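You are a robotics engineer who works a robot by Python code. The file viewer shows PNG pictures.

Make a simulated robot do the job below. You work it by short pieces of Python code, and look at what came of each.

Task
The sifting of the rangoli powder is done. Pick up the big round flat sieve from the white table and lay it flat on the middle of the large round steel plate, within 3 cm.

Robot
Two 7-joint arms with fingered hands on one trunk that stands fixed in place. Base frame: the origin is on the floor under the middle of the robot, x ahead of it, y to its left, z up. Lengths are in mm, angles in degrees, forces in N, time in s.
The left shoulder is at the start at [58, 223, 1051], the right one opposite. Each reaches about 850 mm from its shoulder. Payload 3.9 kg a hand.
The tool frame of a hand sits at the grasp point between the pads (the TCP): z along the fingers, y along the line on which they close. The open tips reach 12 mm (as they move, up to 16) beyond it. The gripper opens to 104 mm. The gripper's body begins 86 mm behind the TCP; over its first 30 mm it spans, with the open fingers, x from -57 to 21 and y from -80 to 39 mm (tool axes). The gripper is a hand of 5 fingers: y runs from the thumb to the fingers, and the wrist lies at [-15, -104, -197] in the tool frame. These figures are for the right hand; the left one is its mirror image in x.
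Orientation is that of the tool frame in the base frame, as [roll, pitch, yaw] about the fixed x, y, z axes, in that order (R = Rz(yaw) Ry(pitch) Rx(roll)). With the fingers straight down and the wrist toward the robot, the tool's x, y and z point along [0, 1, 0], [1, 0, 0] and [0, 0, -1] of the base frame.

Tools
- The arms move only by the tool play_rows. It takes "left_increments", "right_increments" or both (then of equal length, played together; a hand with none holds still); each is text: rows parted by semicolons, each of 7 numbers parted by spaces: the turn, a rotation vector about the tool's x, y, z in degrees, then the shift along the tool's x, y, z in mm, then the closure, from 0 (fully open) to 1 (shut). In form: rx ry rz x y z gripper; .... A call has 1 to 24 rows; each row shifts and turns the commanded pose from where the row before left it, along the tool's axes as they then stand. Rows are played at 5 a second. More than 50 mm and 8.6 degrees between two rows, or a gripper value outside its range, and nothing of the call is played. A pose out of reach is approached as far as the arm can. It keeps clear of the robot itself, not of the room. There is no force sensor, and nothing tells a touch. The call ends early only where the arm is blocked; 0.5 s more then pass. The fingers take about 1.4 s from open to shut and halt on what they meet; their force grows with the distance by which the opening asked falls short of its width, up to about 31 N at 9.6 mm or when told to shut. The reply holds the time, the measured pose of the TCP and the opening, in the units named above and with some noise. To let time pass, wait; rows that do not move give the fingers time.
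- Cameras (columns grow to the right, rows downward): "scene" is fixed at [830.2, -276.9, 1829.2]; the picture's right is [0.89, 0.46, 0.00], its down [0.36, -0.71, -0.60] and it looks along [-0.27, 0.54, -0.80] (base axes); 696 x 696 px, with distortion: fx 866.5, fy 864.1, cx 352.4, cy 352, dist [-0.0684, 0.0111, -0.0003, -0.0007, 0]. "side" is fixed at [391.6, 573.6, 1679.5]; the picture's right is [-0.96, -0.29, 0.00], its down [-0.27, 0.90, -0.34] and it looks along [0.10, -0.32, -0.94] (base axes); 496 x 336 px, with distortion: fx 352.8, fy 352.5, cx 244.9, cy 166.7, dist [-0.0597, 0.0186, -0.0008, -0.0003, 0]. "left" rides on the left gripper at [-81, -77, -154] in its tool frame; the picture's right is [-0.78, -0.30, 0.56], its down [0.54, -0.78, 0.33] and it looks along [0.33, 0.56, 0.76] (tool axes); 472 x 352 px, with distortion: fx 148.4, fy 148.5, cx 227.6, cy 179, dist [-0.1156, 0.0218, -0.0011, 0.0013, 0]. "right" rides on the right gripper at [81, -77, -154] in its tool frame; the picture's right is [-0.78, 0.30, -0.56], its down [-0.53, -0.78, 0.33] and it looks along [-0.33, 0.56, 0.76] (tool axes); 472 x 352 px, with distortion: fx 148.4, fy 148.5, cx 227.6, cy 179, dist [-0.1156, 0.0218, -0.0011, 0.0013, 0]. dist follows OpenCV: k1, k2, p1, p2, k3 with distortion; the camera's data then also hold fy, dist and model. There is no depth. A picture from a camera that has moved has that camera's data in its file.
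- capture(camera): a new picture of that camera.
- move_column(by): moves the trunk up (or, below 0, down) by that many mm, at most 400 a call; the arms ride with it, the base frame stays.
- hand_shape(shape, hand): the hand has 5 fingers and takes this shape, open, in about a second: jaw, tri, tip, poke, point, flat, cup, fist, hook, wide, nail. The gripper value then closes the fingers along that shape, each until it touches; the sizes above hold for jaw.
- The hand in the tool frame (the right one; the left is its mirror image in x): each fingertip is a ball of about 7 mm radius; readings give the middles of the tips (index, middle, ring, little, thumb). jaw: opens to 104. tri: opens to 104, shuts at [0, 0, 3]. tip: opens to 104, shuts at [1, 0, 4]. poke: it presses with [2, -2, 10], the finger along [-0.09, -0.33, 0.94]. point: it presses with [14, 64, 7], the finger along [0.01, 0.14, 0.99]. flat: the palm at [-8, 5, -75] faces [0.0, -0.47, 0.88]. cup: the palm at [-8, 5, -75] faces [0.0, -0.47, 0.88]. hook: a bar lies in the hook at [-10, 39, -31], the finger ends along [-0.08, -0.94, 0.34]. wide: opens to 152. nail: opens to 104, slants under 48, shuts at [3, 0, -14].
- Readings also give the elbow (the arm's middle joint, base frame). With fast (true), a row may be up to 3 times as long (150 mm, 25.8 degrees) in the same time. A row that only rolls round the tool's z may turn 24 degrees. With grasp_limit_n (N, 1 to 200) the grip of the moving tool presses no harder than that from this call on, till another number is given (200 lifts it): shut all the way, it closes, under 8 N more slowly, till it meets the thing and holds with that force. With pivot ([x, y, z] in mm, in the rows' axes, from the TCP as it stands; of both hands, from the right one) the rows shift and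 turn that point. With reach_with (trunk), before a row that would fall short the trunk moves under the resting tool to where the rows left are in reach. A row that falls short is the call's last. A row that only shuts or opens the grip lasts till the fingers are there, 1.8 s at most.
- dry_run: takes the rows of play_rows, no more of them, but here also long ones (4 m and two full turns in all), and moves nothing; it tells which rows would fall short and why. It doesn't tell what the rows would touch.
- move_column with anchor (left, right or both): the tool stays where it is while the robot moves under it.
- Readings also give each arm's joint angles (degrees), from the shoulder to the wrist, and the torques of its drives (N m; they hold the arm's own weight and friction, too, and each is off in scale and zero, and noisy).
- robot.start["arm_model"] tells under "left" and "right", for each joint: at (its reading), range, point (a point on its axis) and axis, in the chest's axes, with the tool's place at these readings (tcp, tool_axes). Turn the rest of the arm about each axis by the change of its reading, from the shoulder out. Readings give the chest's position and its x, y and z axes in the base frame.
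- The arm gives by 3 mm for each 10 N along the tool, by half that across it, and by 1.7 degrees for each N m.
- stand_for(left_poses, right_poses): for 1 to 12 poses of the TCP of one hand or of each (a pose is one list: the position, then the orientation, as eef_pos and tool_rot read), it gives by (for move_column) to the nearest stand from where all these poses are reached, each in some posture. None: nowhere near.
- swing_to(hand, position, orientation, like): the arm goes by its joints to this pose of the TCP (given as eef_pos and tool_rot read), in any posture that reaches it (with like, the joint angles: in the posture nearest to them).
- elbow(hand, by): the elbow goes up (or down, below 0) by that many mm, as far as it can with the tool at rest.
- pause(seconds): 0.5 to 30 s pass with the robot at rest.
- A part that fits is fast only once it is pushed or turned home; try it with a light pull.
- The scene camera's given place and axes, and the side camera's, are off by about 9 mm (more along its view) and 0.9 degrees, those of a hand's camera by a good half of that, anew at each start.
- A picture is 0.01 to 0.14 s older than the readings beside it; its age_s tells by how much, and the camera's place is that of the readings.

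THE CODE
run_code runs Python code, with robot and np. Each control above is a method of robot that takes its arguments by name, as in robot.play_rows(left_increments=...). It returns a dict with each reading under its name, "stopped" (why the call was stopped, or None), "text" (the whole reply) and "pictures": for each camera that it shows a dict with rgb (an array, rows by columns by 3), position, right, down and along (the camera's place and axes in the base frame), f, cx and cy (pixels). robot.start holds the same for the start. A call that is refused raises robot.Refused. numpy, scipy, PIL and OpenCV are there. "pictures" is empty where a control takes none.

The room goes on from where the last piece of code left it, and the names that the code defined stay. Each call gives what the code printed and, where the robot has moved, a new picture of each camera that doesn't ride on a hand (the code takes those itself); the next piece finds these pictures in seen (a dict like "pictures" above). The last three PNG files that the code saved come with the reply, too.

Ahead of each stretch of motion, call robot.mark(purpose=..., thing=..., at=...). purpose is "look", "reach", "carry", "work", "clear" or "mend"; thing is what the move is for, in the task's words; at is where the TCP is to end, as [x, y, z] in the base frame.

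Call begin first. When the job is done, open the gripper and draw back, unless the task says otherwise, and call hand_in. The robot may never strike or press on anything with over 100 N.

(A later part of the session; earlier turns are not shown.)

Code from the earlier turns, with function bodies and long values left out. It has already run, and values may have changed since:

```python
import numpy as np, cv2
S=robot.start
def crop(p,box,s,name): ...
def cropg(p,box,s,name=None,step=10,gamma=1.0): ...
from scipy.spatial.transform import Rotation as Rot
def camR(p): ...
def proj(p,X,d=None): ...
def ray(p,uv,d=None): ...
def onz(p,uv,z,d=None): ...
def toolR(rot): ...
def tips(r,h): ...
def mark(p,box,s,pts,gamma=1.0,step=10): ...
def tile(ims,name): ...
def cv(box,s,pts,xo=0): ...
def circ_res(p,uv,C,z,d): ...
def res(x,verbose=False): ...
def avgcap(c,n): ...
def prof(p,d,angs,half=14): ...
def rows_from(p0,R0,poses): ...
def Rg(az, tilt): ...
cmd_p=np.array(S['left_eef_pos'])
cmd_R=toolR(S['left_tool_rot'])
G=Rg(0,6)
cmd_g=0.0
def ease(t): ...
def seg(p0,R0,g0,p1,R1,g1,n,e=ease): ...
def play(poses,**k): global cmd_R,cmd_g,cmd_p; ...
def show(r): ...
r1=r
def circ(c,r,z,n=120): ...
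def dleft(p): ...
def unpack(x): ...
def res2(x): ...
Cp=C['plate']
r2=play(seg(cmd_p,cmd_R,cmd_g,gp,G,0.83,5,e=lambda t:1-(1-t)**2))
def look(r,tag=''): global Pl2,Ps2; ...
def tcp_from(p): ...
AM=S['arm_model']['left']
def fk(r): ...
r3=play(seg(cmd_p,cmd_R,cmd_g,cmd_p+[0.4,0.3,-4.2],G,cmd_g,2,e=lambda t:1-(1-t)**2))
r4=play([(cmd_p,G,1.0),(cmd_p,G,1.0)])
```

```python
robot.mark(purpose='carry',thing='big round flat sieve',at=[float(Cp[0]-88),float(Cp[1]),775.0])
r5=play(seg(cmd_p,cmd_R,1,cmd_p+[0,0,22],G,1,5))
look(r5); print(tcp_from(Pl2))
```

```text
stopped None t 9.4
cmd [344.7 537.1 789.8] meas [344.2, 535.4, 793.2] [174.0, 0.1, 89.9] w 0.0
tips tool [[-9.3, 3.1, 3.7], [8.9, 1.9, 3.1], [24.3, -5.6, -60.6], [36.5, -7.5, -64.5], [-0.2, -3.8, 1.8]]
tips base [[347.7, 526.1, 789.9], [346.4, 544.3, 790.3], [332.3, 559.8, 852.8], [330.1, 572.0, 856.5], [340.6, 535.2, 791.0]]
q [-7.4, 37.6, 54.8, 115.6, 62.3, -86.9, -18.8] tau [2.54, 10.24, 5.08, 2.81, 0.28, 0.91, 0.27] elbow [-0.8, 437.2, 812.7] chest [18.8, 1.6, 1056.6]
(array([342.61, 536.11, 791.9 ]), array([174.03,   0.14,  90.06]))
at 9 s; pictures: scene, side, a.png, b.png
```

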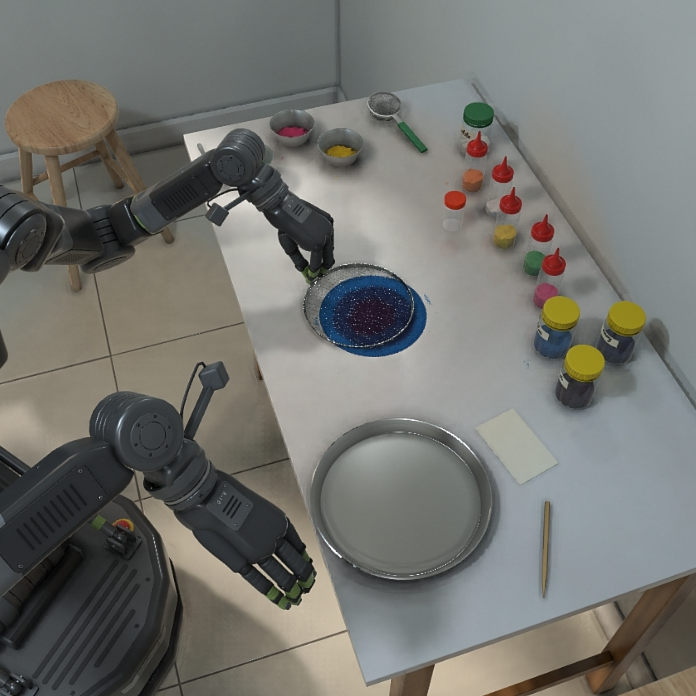

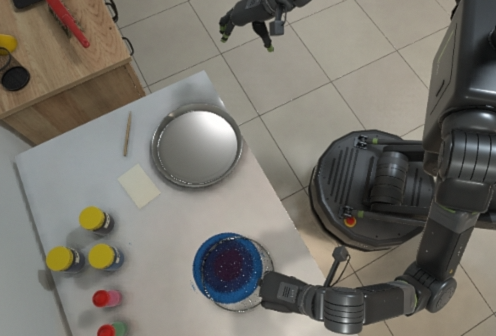

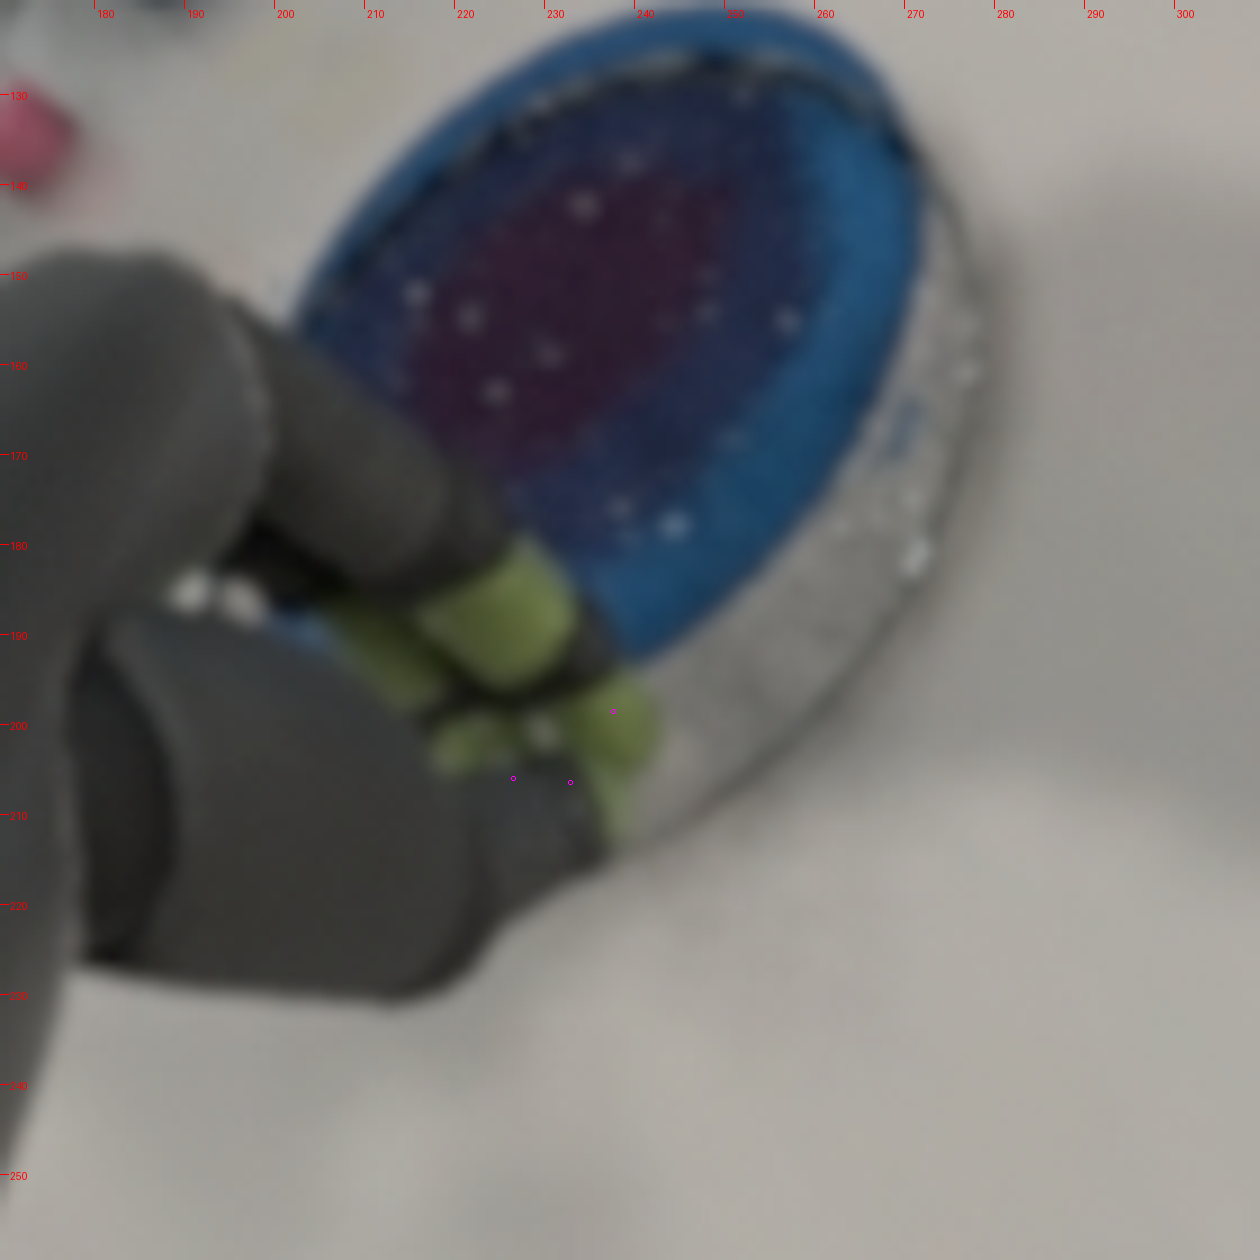

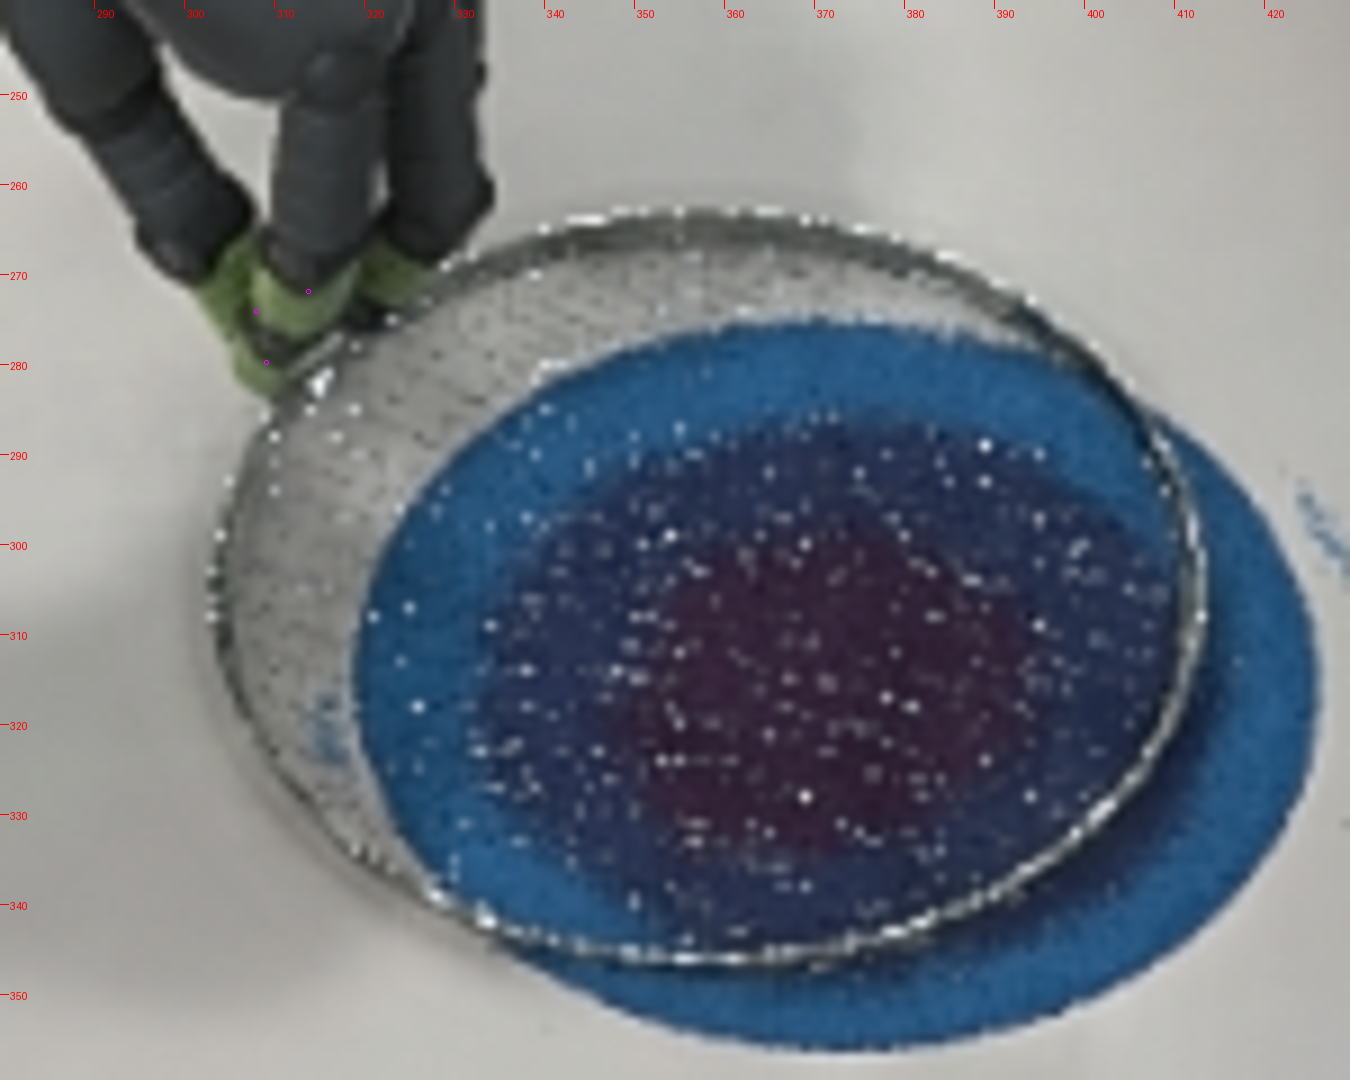

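```python
robot.mark(purpose='mend',thing='big round flat sieve',at=[344.0,535.0,758.0])
r6=robot.hand_shape(shape='nail',hand='left'); cmd_g=0; show(r6)
G0=Rg(0,0)
r7=play(seg(cmd_p,cmd_R,0,np.array([344.5,538.0,778.0]),G0,0.82,7,e=lambda t:t*t))
look(r7); print(tcp_from(Pl2))
```

```text
stopped None t 10.3
cmd [344.7 537.1 789.8] meas [344.2, 535.5, 793.1] [174.0, 0.1, 90.0] w 96.4
tips tool [[-2.3, 56.0, 4.1], [9.0, -4.2, -45.3], [25.2, -7.9, -55.5], [36.3, -7.3, -64.0], [0.0, -56.8, 1.7]]
tips base [[400.3, 533.2, 794.9], [335.3, 544.6, 837.7], [330.5, 560.8, 847.4], [330.3, 571.9, 855.9], [287.9, 535.5, 785.5]]
q [-7.4, 37.6, 54.8, 115.6, 62.2, -86.9, -18.8] tau [2.36, 9.87, 5.0, 3.4, 0.3, 0.82, 0.17] elbow [-0.8, 437.2, 812.7] chest [18.8, 1.6, 1056.6]
stopped None t 12.5
cmd [344.5 538.  778. ] meas [343.3, 537.9, 780.6] [180.0, -0.1, 89.8] w 26.3
tips tool [[-1.3, 18.5, -13.0], [8.9, -3.6, -47.3], [24.5, -6.2, -55.3], [35.3, -8.5, -62.0], [-2.1, -19.4, -15.6]]
tips base [[361.8, 536.5, 793.6], [339.7, 546.7, 827.9], [337.2, 562.3, 835.9], [334.9, 573.1, 842.7], [323.9, 535.8, 796.2]]
q [-7.1, 40.9, 50.8, 113.3, 60.4, -89.0, -16.2] tau [2.84, 10.9, 5.14, 3.22, 0.28, 0.8, 0.12] elbow [2.1, 447.5, 820.6] chest [18.9, 1.7, 1056.6]
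(array([344.71, 537.71, 779.31]), array([179.88,  -0.02,  90.08]))
at 13 s; pictures: scene, side, a.png, b.png
```

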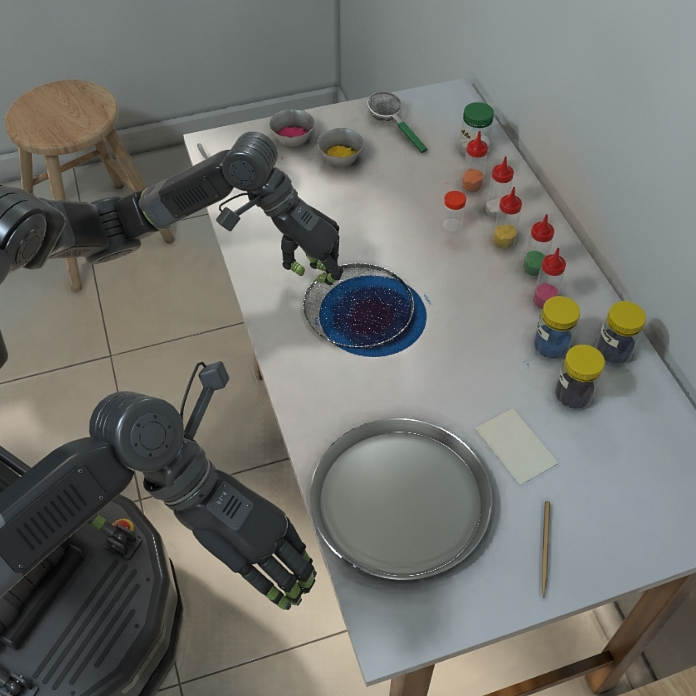

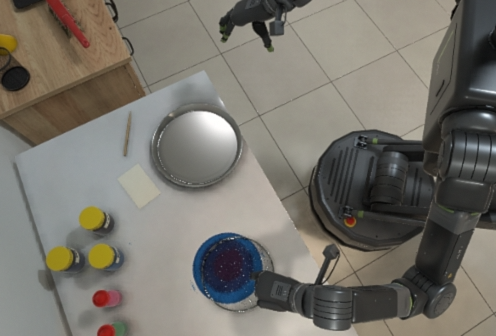

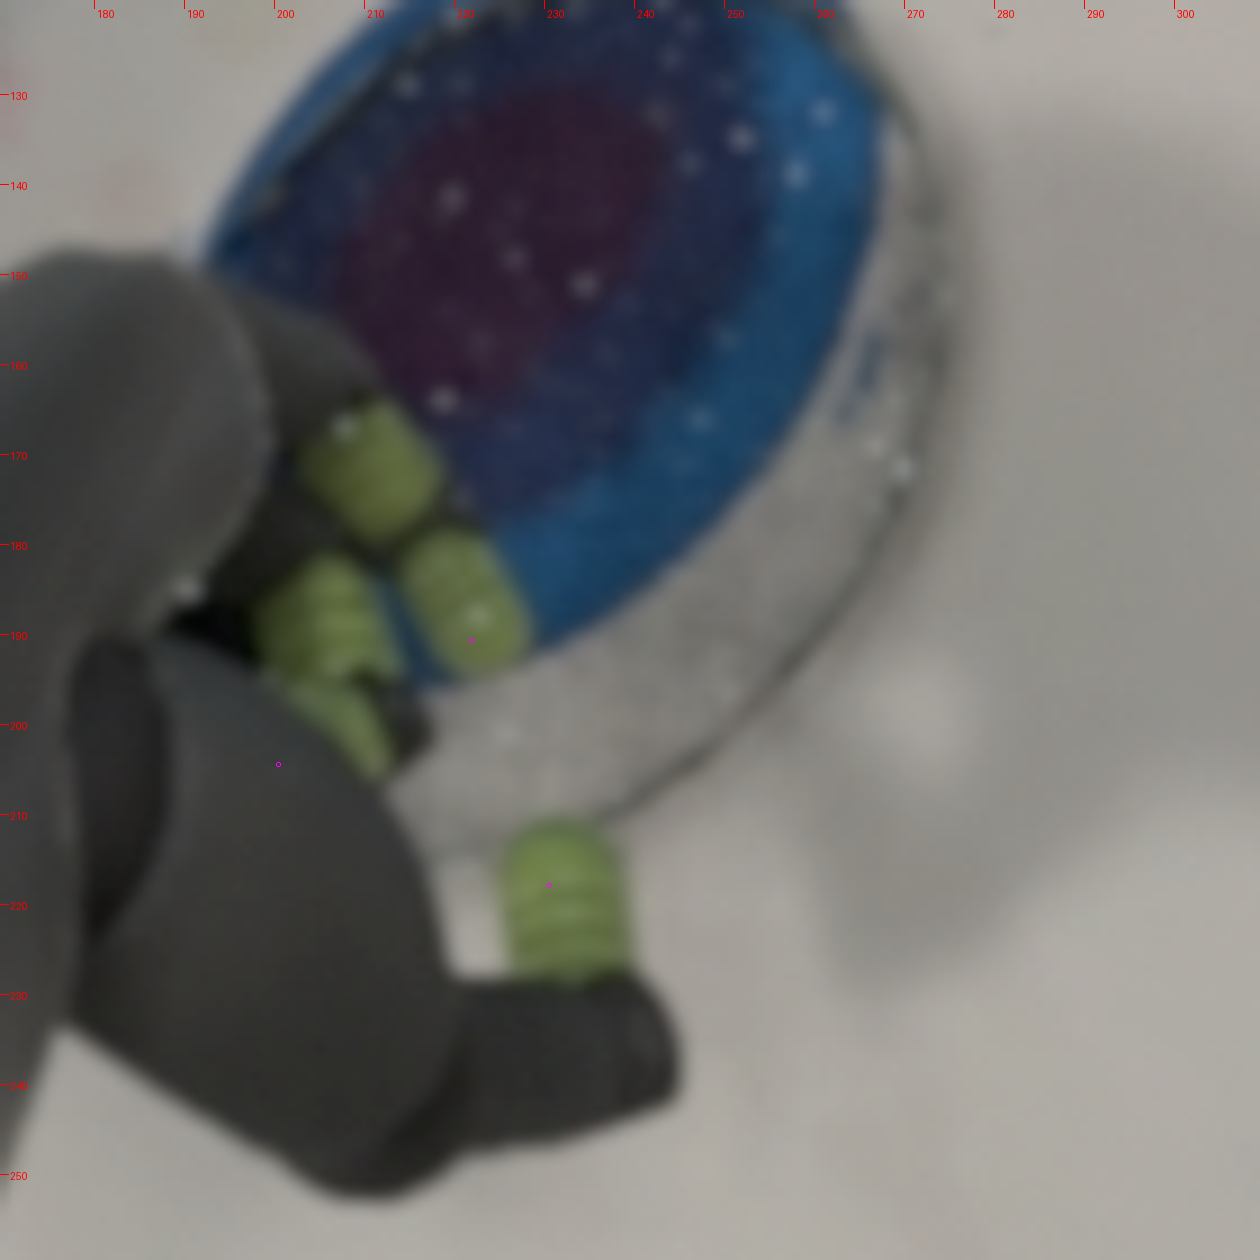

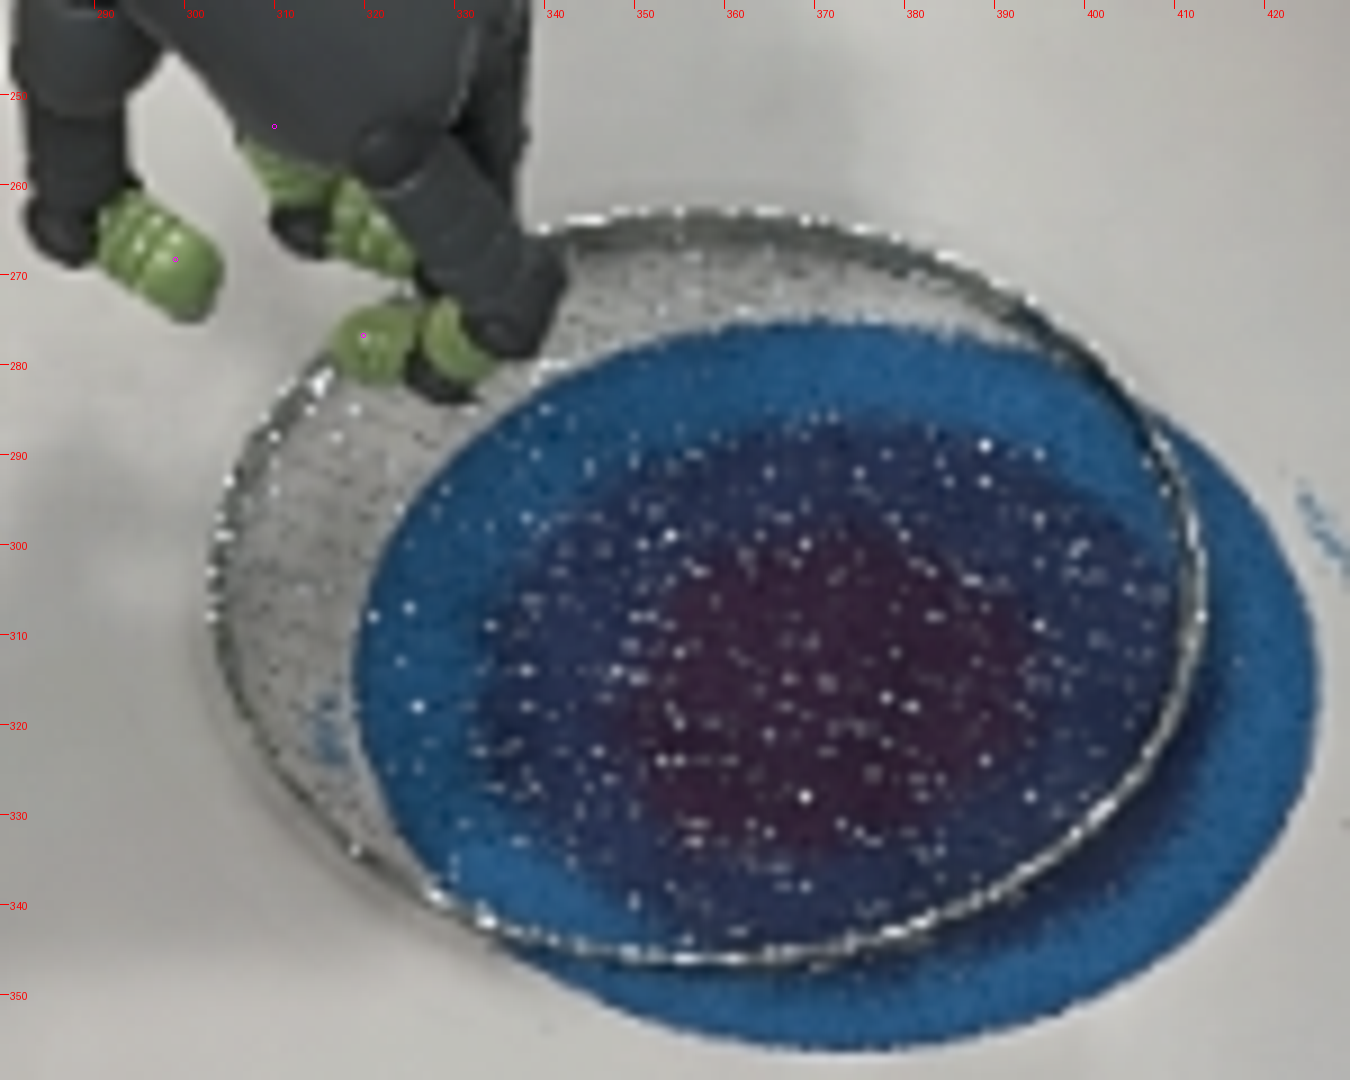

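```python
G2=Rg(0,2)
r8=play(seg(cmd_p,cmd_R,cmd_g,np.array([345.5,537.5,757.0]),G2,0.87,5,e=lambda t:1-(1-t)**2))
print(fk(r7)[0],fk(r8)[0]); look(r8); print(tcp_from(Pl2))
```

```text
stopped None t 14.0
cmd [345.5 537.5 757. ] meas [346.1, 536.5, 759.7] [177.8, 0.2, 90.0] w 14.3
tips tool [[-3.3, 14.4, -13.4], [8.9, -3.6, -47.3], [24.5, -6.2, -55.3], [37.7, -8.1, -61.9], [-3.7, -14.9, -14.8]]
tips base [[360.0, 533.2, 773.7], [340.7, 545.6, 806.8], [337.8, 561.2, 814.6], [335.6, 574.4, 821.1], [330.6, 532.8, 773.9]]
q [-7.9, 37.6, 50.2, 112.5, 59.3, -85.0, -19.2] tau [3.24, 10.12, 4.99, 3.88, 0.17, 0.9, 0.2] elbow [-4.0, 436.9, 807.2] chest [18.8, 1.7, 1056.6]
[342.25 535.05 782.95] [344.08 534.87 761.61]
(array([346.3 , 537.01, 758.23]), array([177.96,   0.18,  90.16]))
at 14 s; pictures: scene, side, a.png, b.png
```

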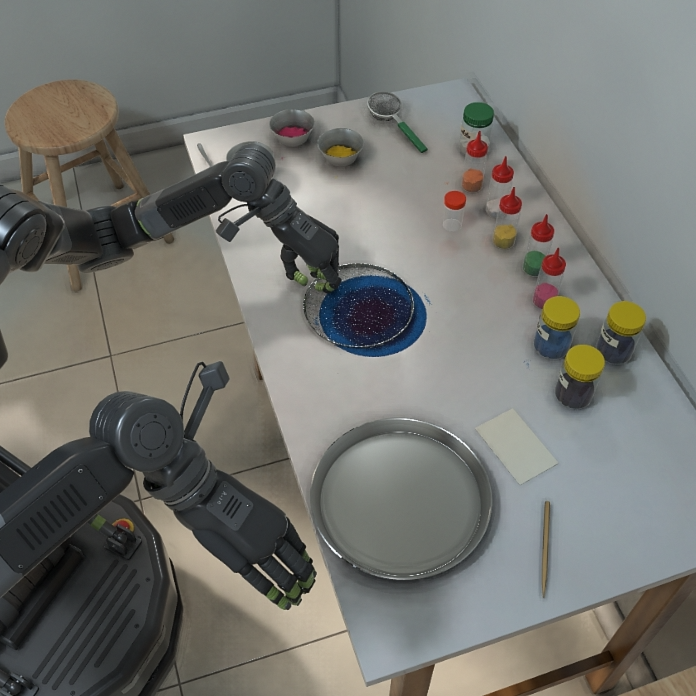

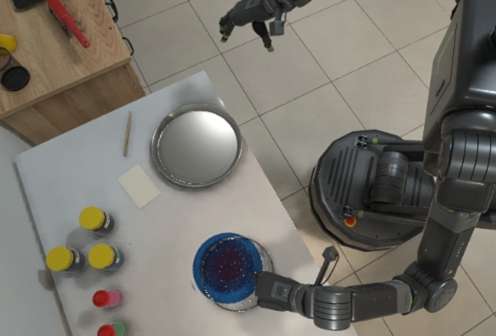

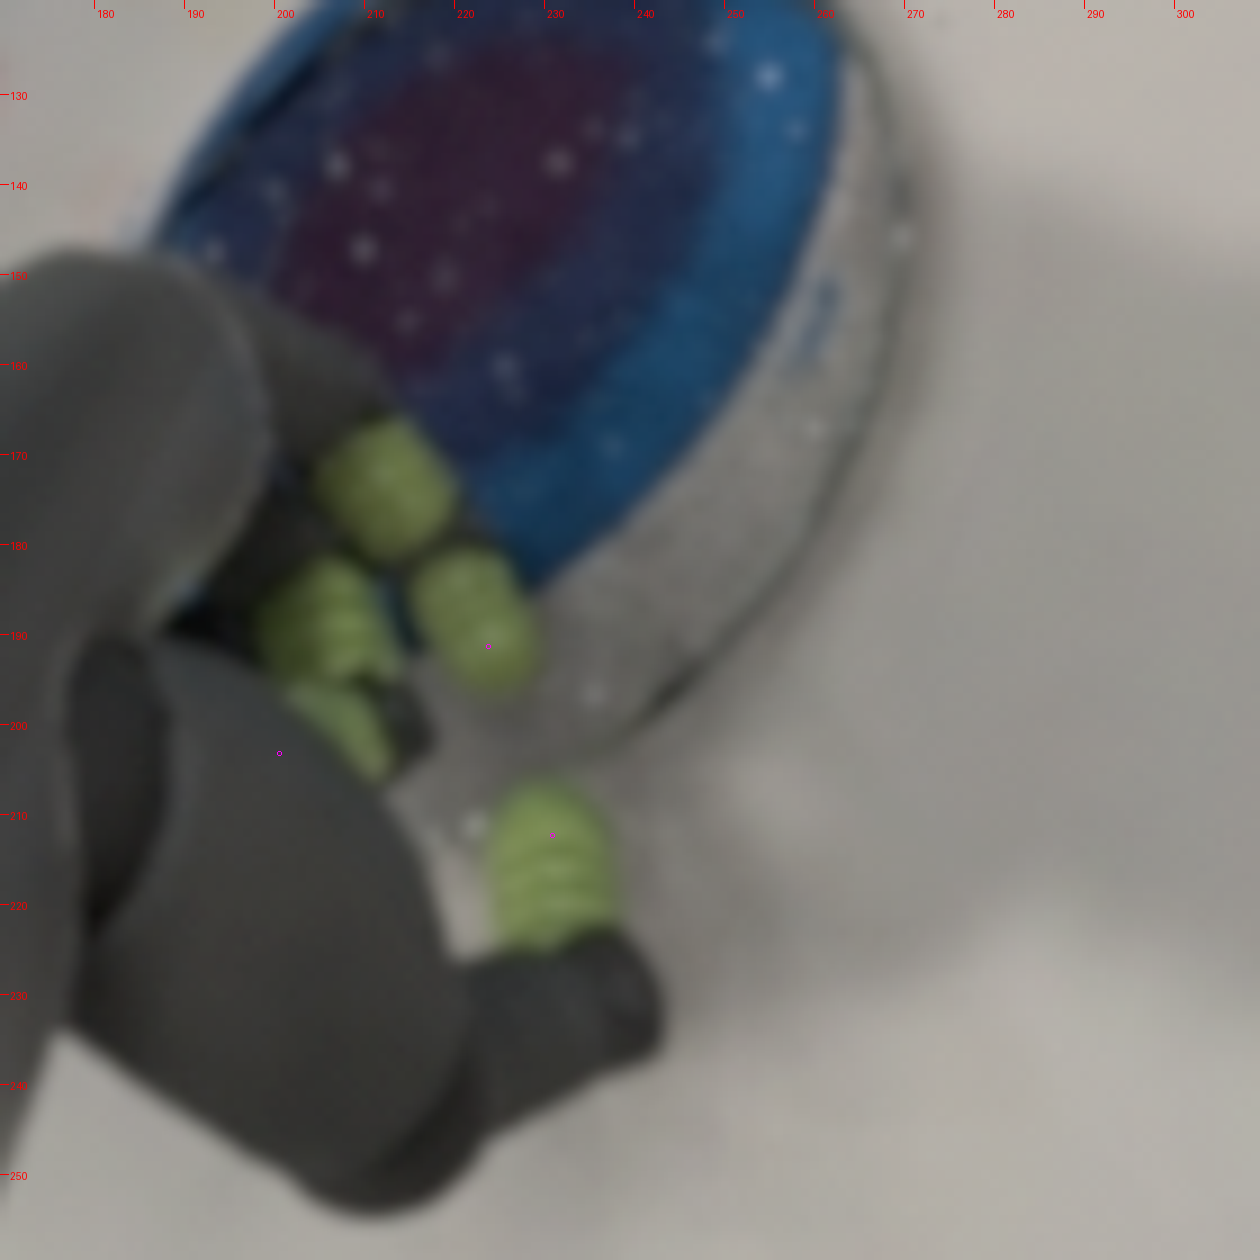

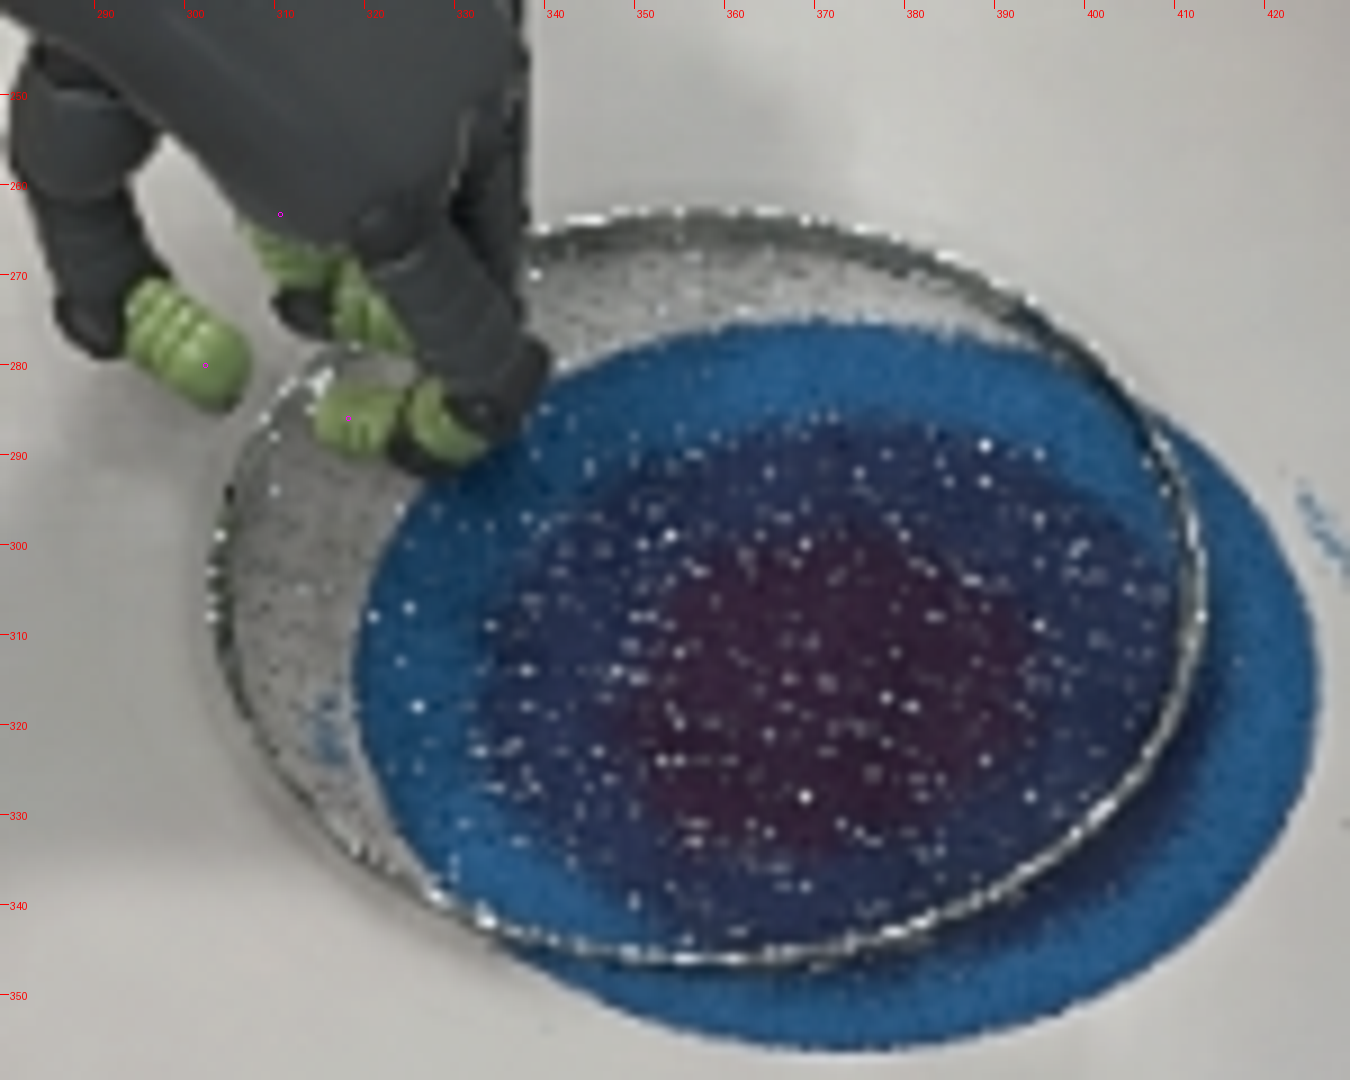

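```python
r9=play(seg(cmd_p,cmd_R,cmd_g,cmd_p+[-1.5,1.5,-5.0],G2,cmd_g,2,e=lambda t:1-(1-t)**2))
print(fk(r9)[0]); look(r9); print(tcp_from(Pl2))
```

```text
stopped None t 14.6
cmd [344. 539. 752.] meas [342.8, 537.9, 756.4] [177.8, 0.2, 90.0] w 14.3
tips tool [[-3.3, 14.4, -13.4], [8.9, -3.6, -47.3], [24.5, -6.2, -55.3], [37.7, -8.1, -61.9], [-3.7, -14.9, -14.8]]
tips base [[356.7, 534.6, 770.4], [337.4, 547.0, 803.5], [334.5, 562.6, 811.3], [332.3, 575.8, 817.8], [327.3, 534.2, 770.6]]
q [-8.4, 36.9, 50.5, 112.4, 59.3, -84.4, -20.1] tau [1.98, 9.72, 5.06, 3.73, 0.28, 0.87, 0.2] elbow [-7.8, 431.6, 805.5] chest [18.8, 1.6, 1056.6]
[341.67 535.6  757.27]
(array([343.46, 537.42, 753.12]), array([177.95,   0.19,  89.98]))
at 15 s; pictures: scene, side, a.png, b.png
```

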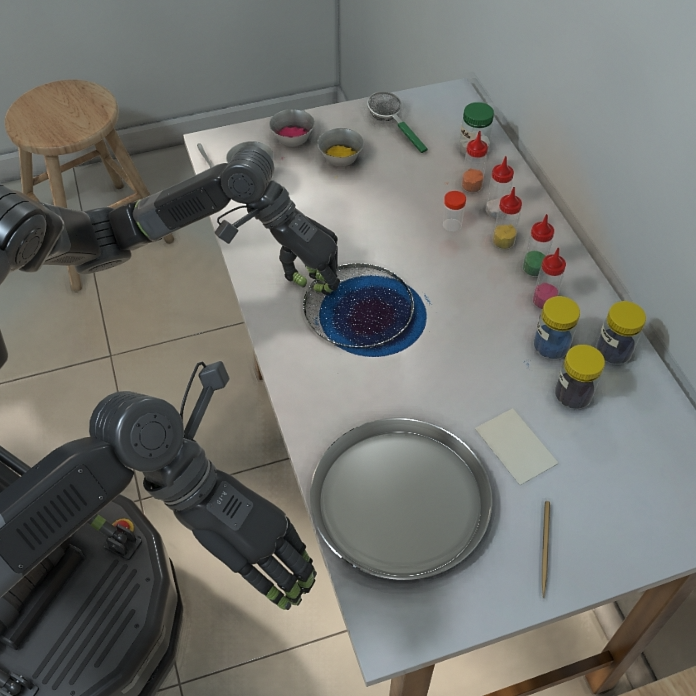

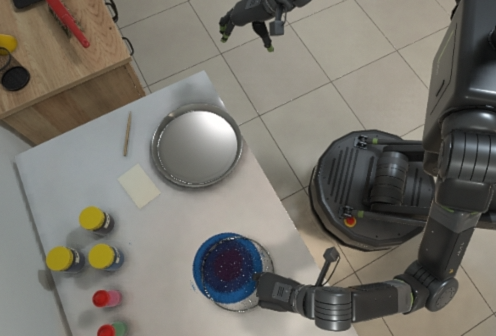

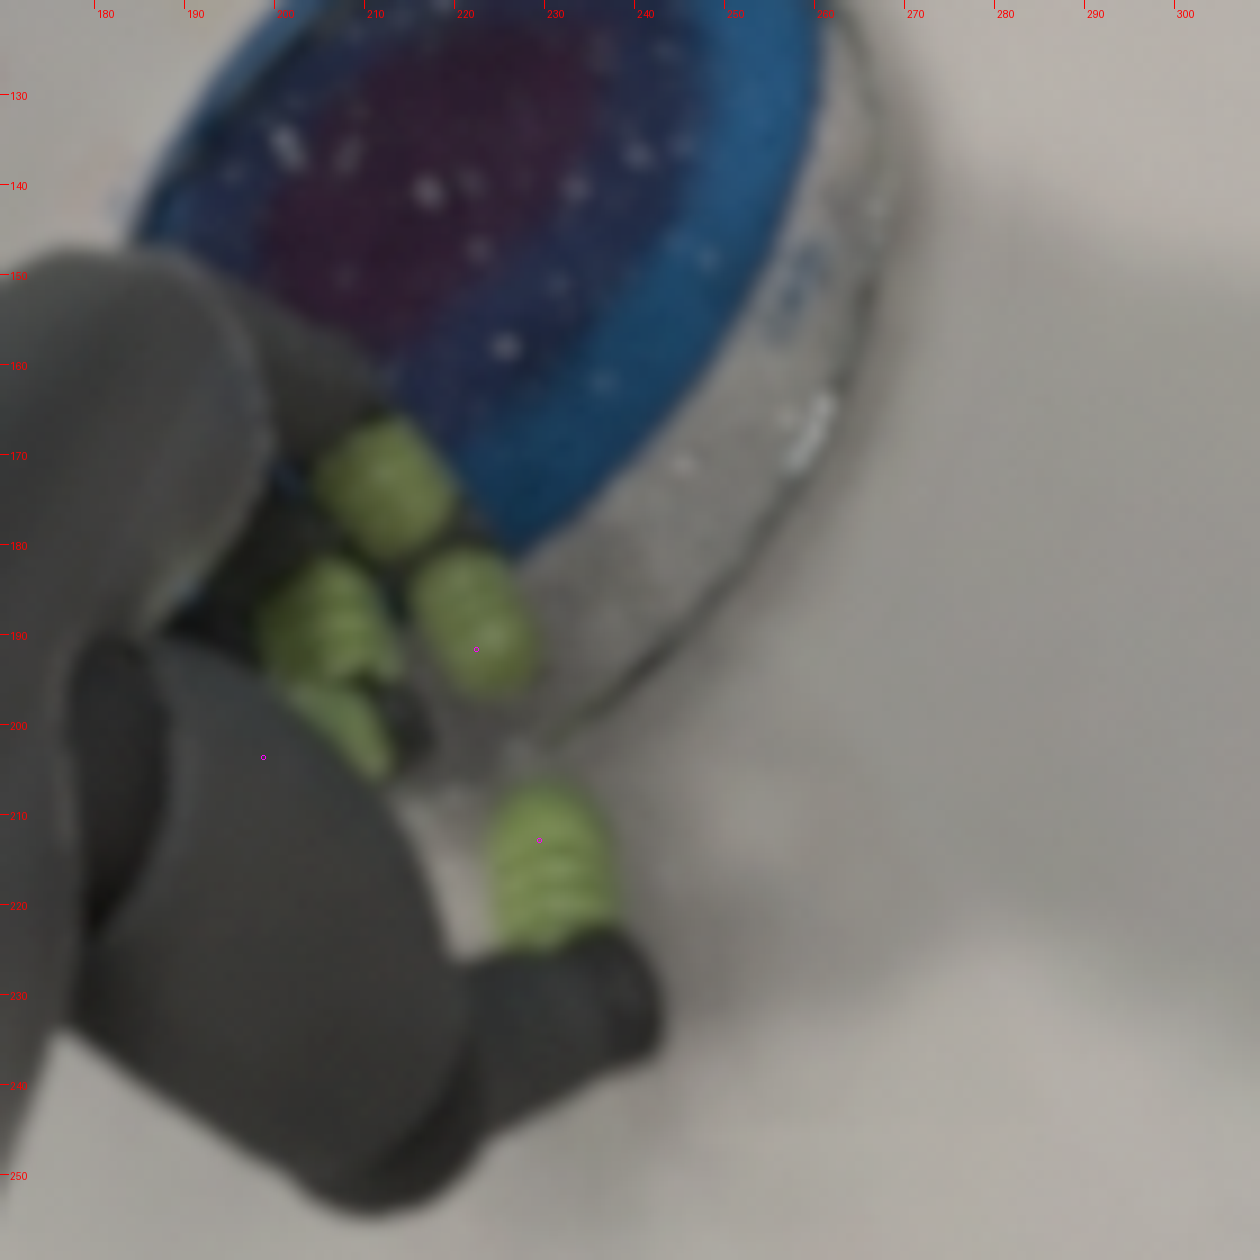

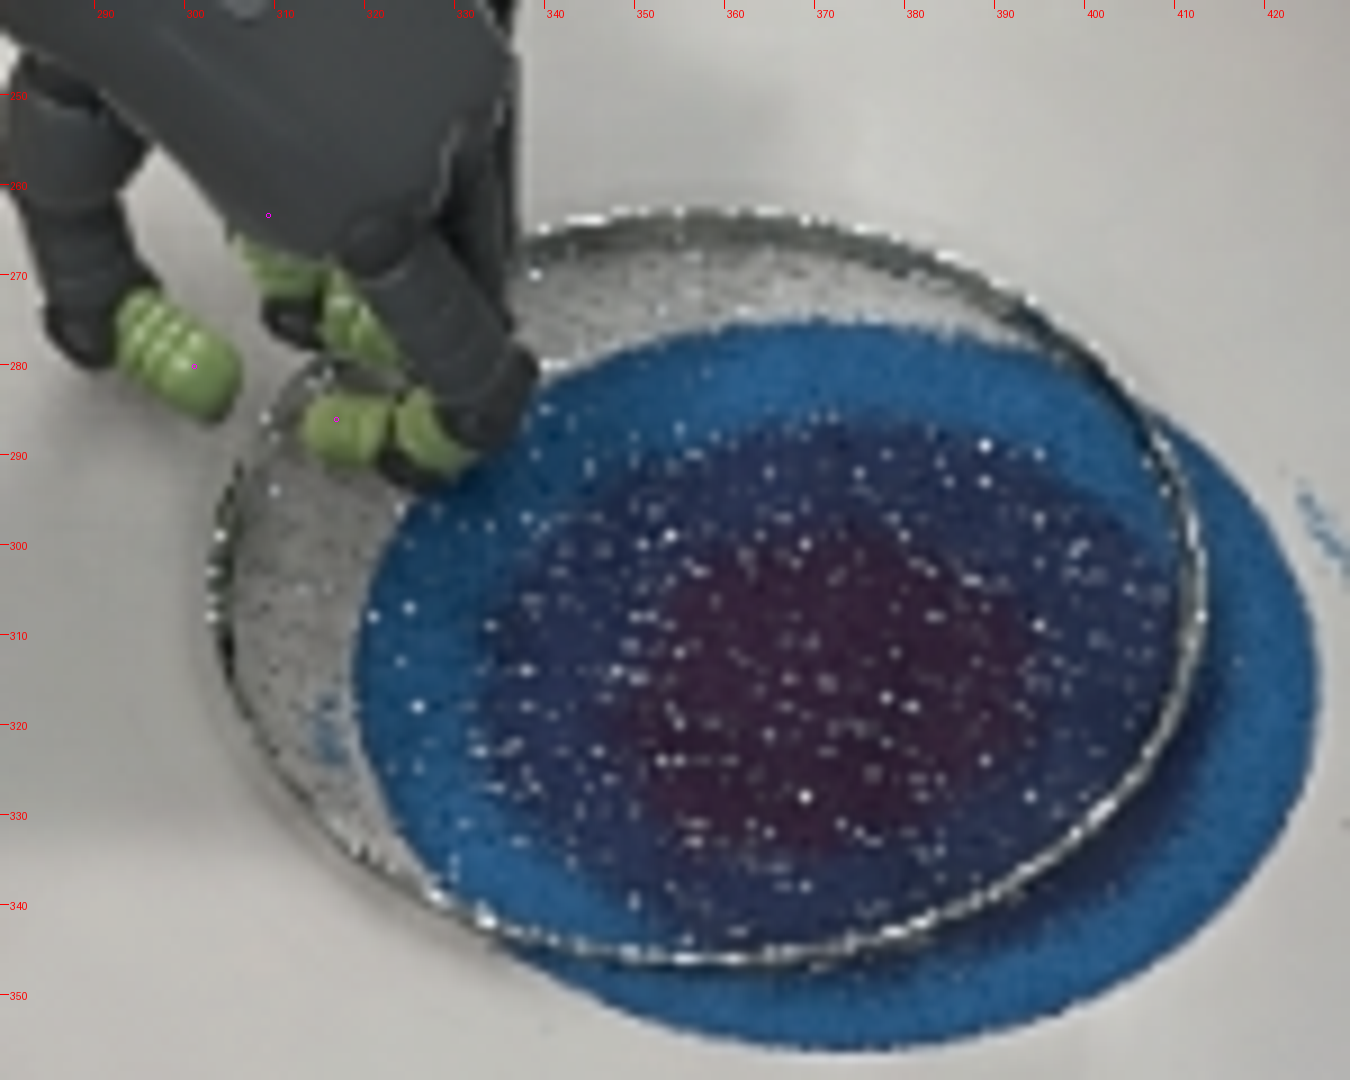

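```python
r10=play([(cmd_p+[0.3,0,-2.5],G2,cmd_g)])
print(fk(r10)[0]); look(r10); print(tcp_from(Pl2))
```

```text
stopped None t 15.2
cmd [344.3 539.  749.5] meas [344.1, 536.2, 753.2] [177.8, 0.1, 89.9] w 14.9
tips tool [[-3.1, 13.9, -13.9], [8.9, -3.6, -47.3], [24.5, -6.2, -55.3], [37.7, -8.1, -61.9], [-3.7, -14.9, -14.8]]
tips base [[357.5, 533.1, 767.6], [338.7, 545.2, 800.3], [335.8, 560.8, 808.2], [333.7, 574.0, 814.7], [328.6, 532.6, 767.4]]
q [-8.4, 36.8, 50.3, 112.4, 59.1, -84.2, -20.1] tau [2.4, 9.24, 3.61, 3.0, 0.24, 0.57, 0.26] elbow [-7.8, 429.6, 803.8] chest [18.7, 1.5, 1056.6]
[342.1  535.17 756.19]
(array([344.29, 537.43, 751.5 ]), array([177.86,   0.16,  90.06]))
at 15 s; pictures: scene, side, a.png, b.png
```

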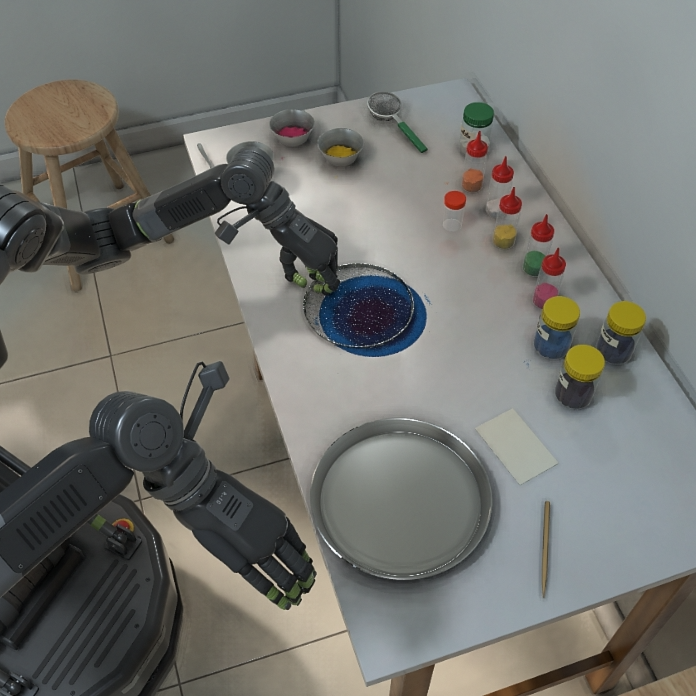

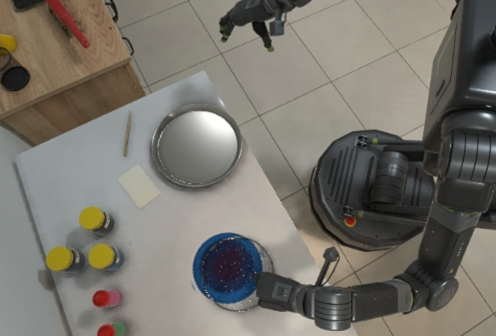

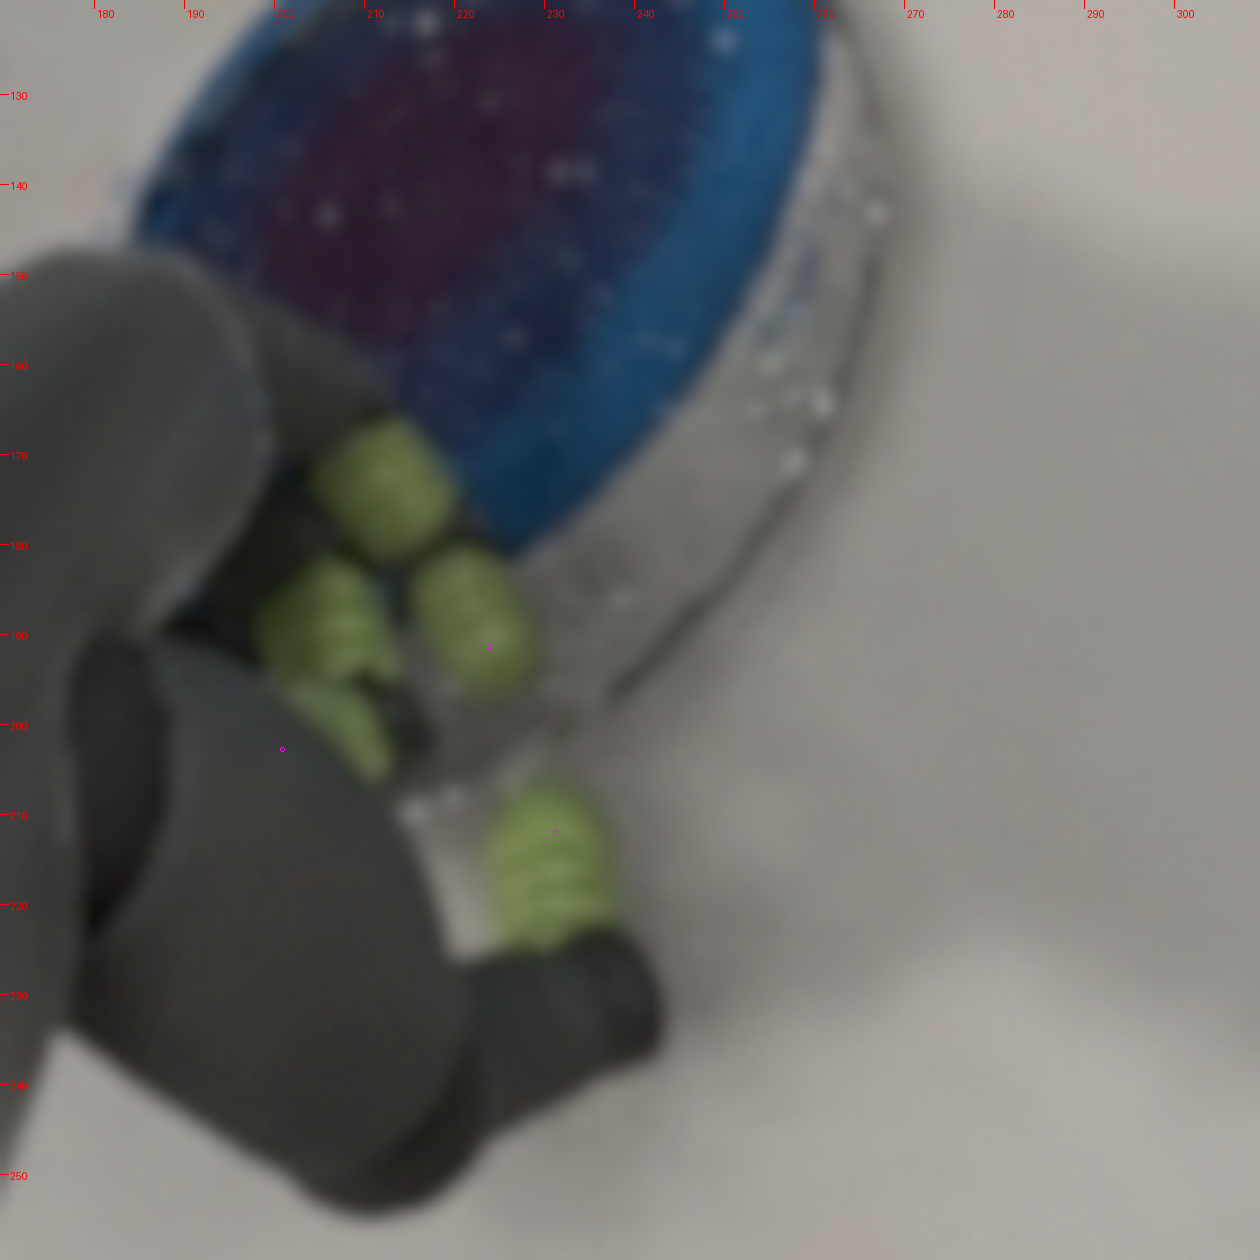

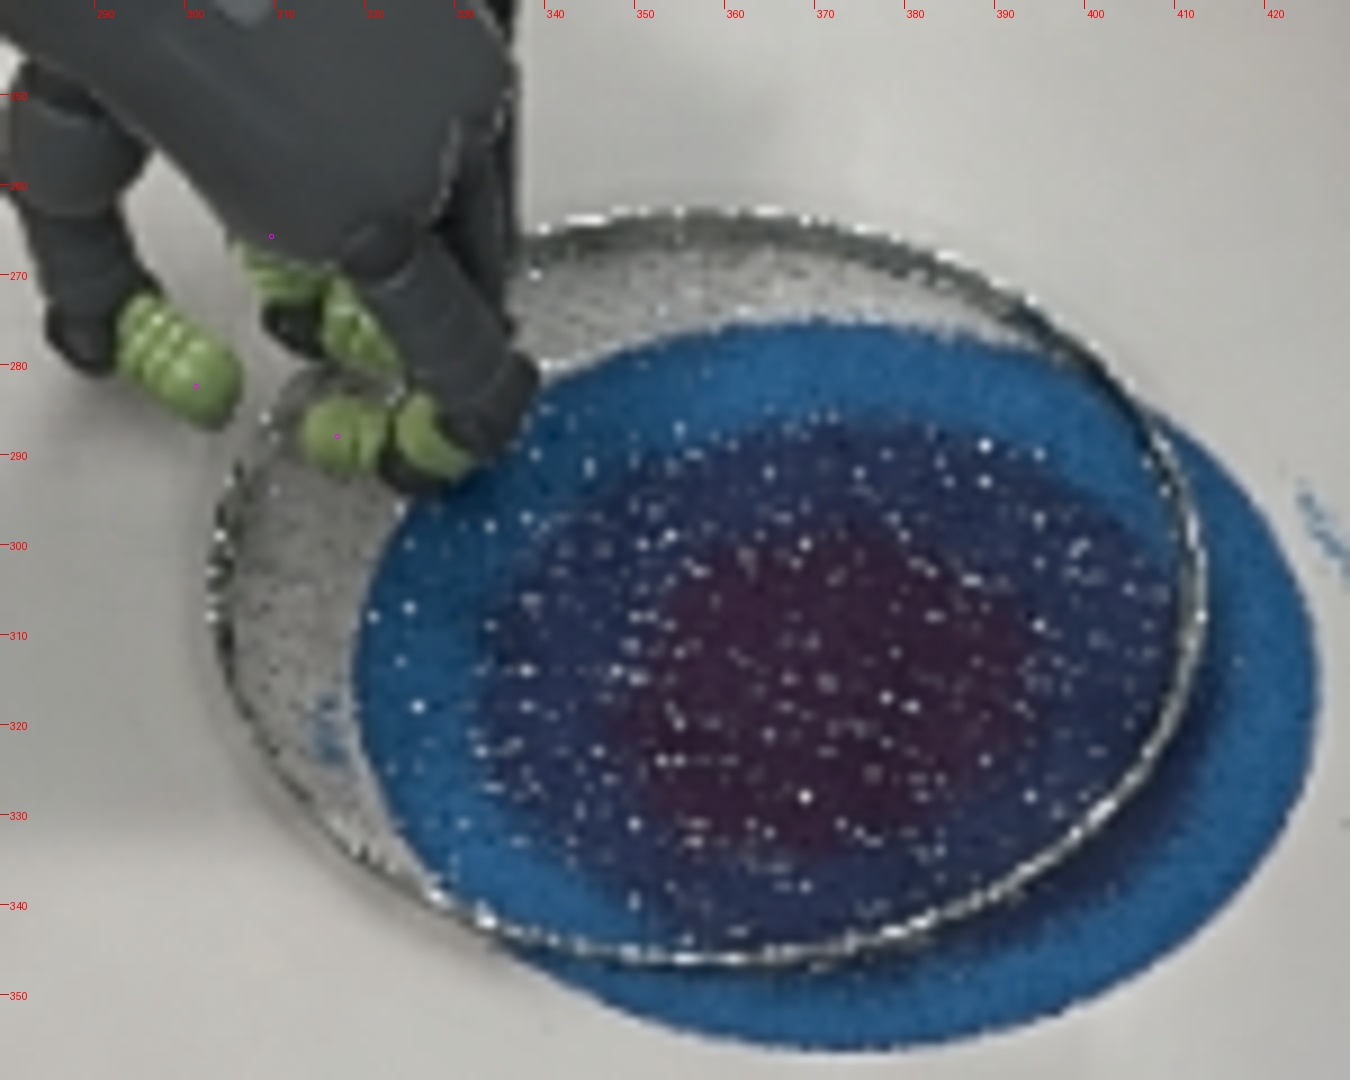

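```python
r11=play([(cmd_p+[0,0,-0.8],G2,cmd_g),(cmd_p+[0,0,-0.8],G2,1.0),(cmd_p+[0,0,-0.8],G2,1.0)],grasp_limit_n=18)
print(fk(r11)[0]); look(r11); print(tcp_from(Pl2))
```

```text
stopped None t 16.7
cmd [344.3 539.  748.7] meas [344.6, 536.3, 753.9] [177.7, 0.2, 89.9] w 1.7
tips tool [[-3.7, 4.9, -14.9], [9.2, -4.0, -50.2], [24.6, -7.0, -57.0], [36.3, -8.3, -65.2], [-3.0, -10.0, -16.1]]
tips base [[348.9, 532.6, 769.0], [338.6, 545.7, 803.9], [335.4, 561.1, 810.5], [333.8, 572.8, 818.6], [334.0, 533.4, 769.6]]
q [-8.3, 36.8, 50.2, 112.1, 59.2, -84.0, -20.2] tau [0.52, 9.0, 4.24, 2.44, -0.11, 0.36, 0.1] elbow [-7.8, 429.6, 803.8] chest [18.6, 1.1, 1056.6]
[342.83 535.31 755.62]
(array([345.08, 537.68, 751.12]), array([177.74,   0.19,  90.07]))
at 17 s; pictures: scene, side, a.png, b.png
```

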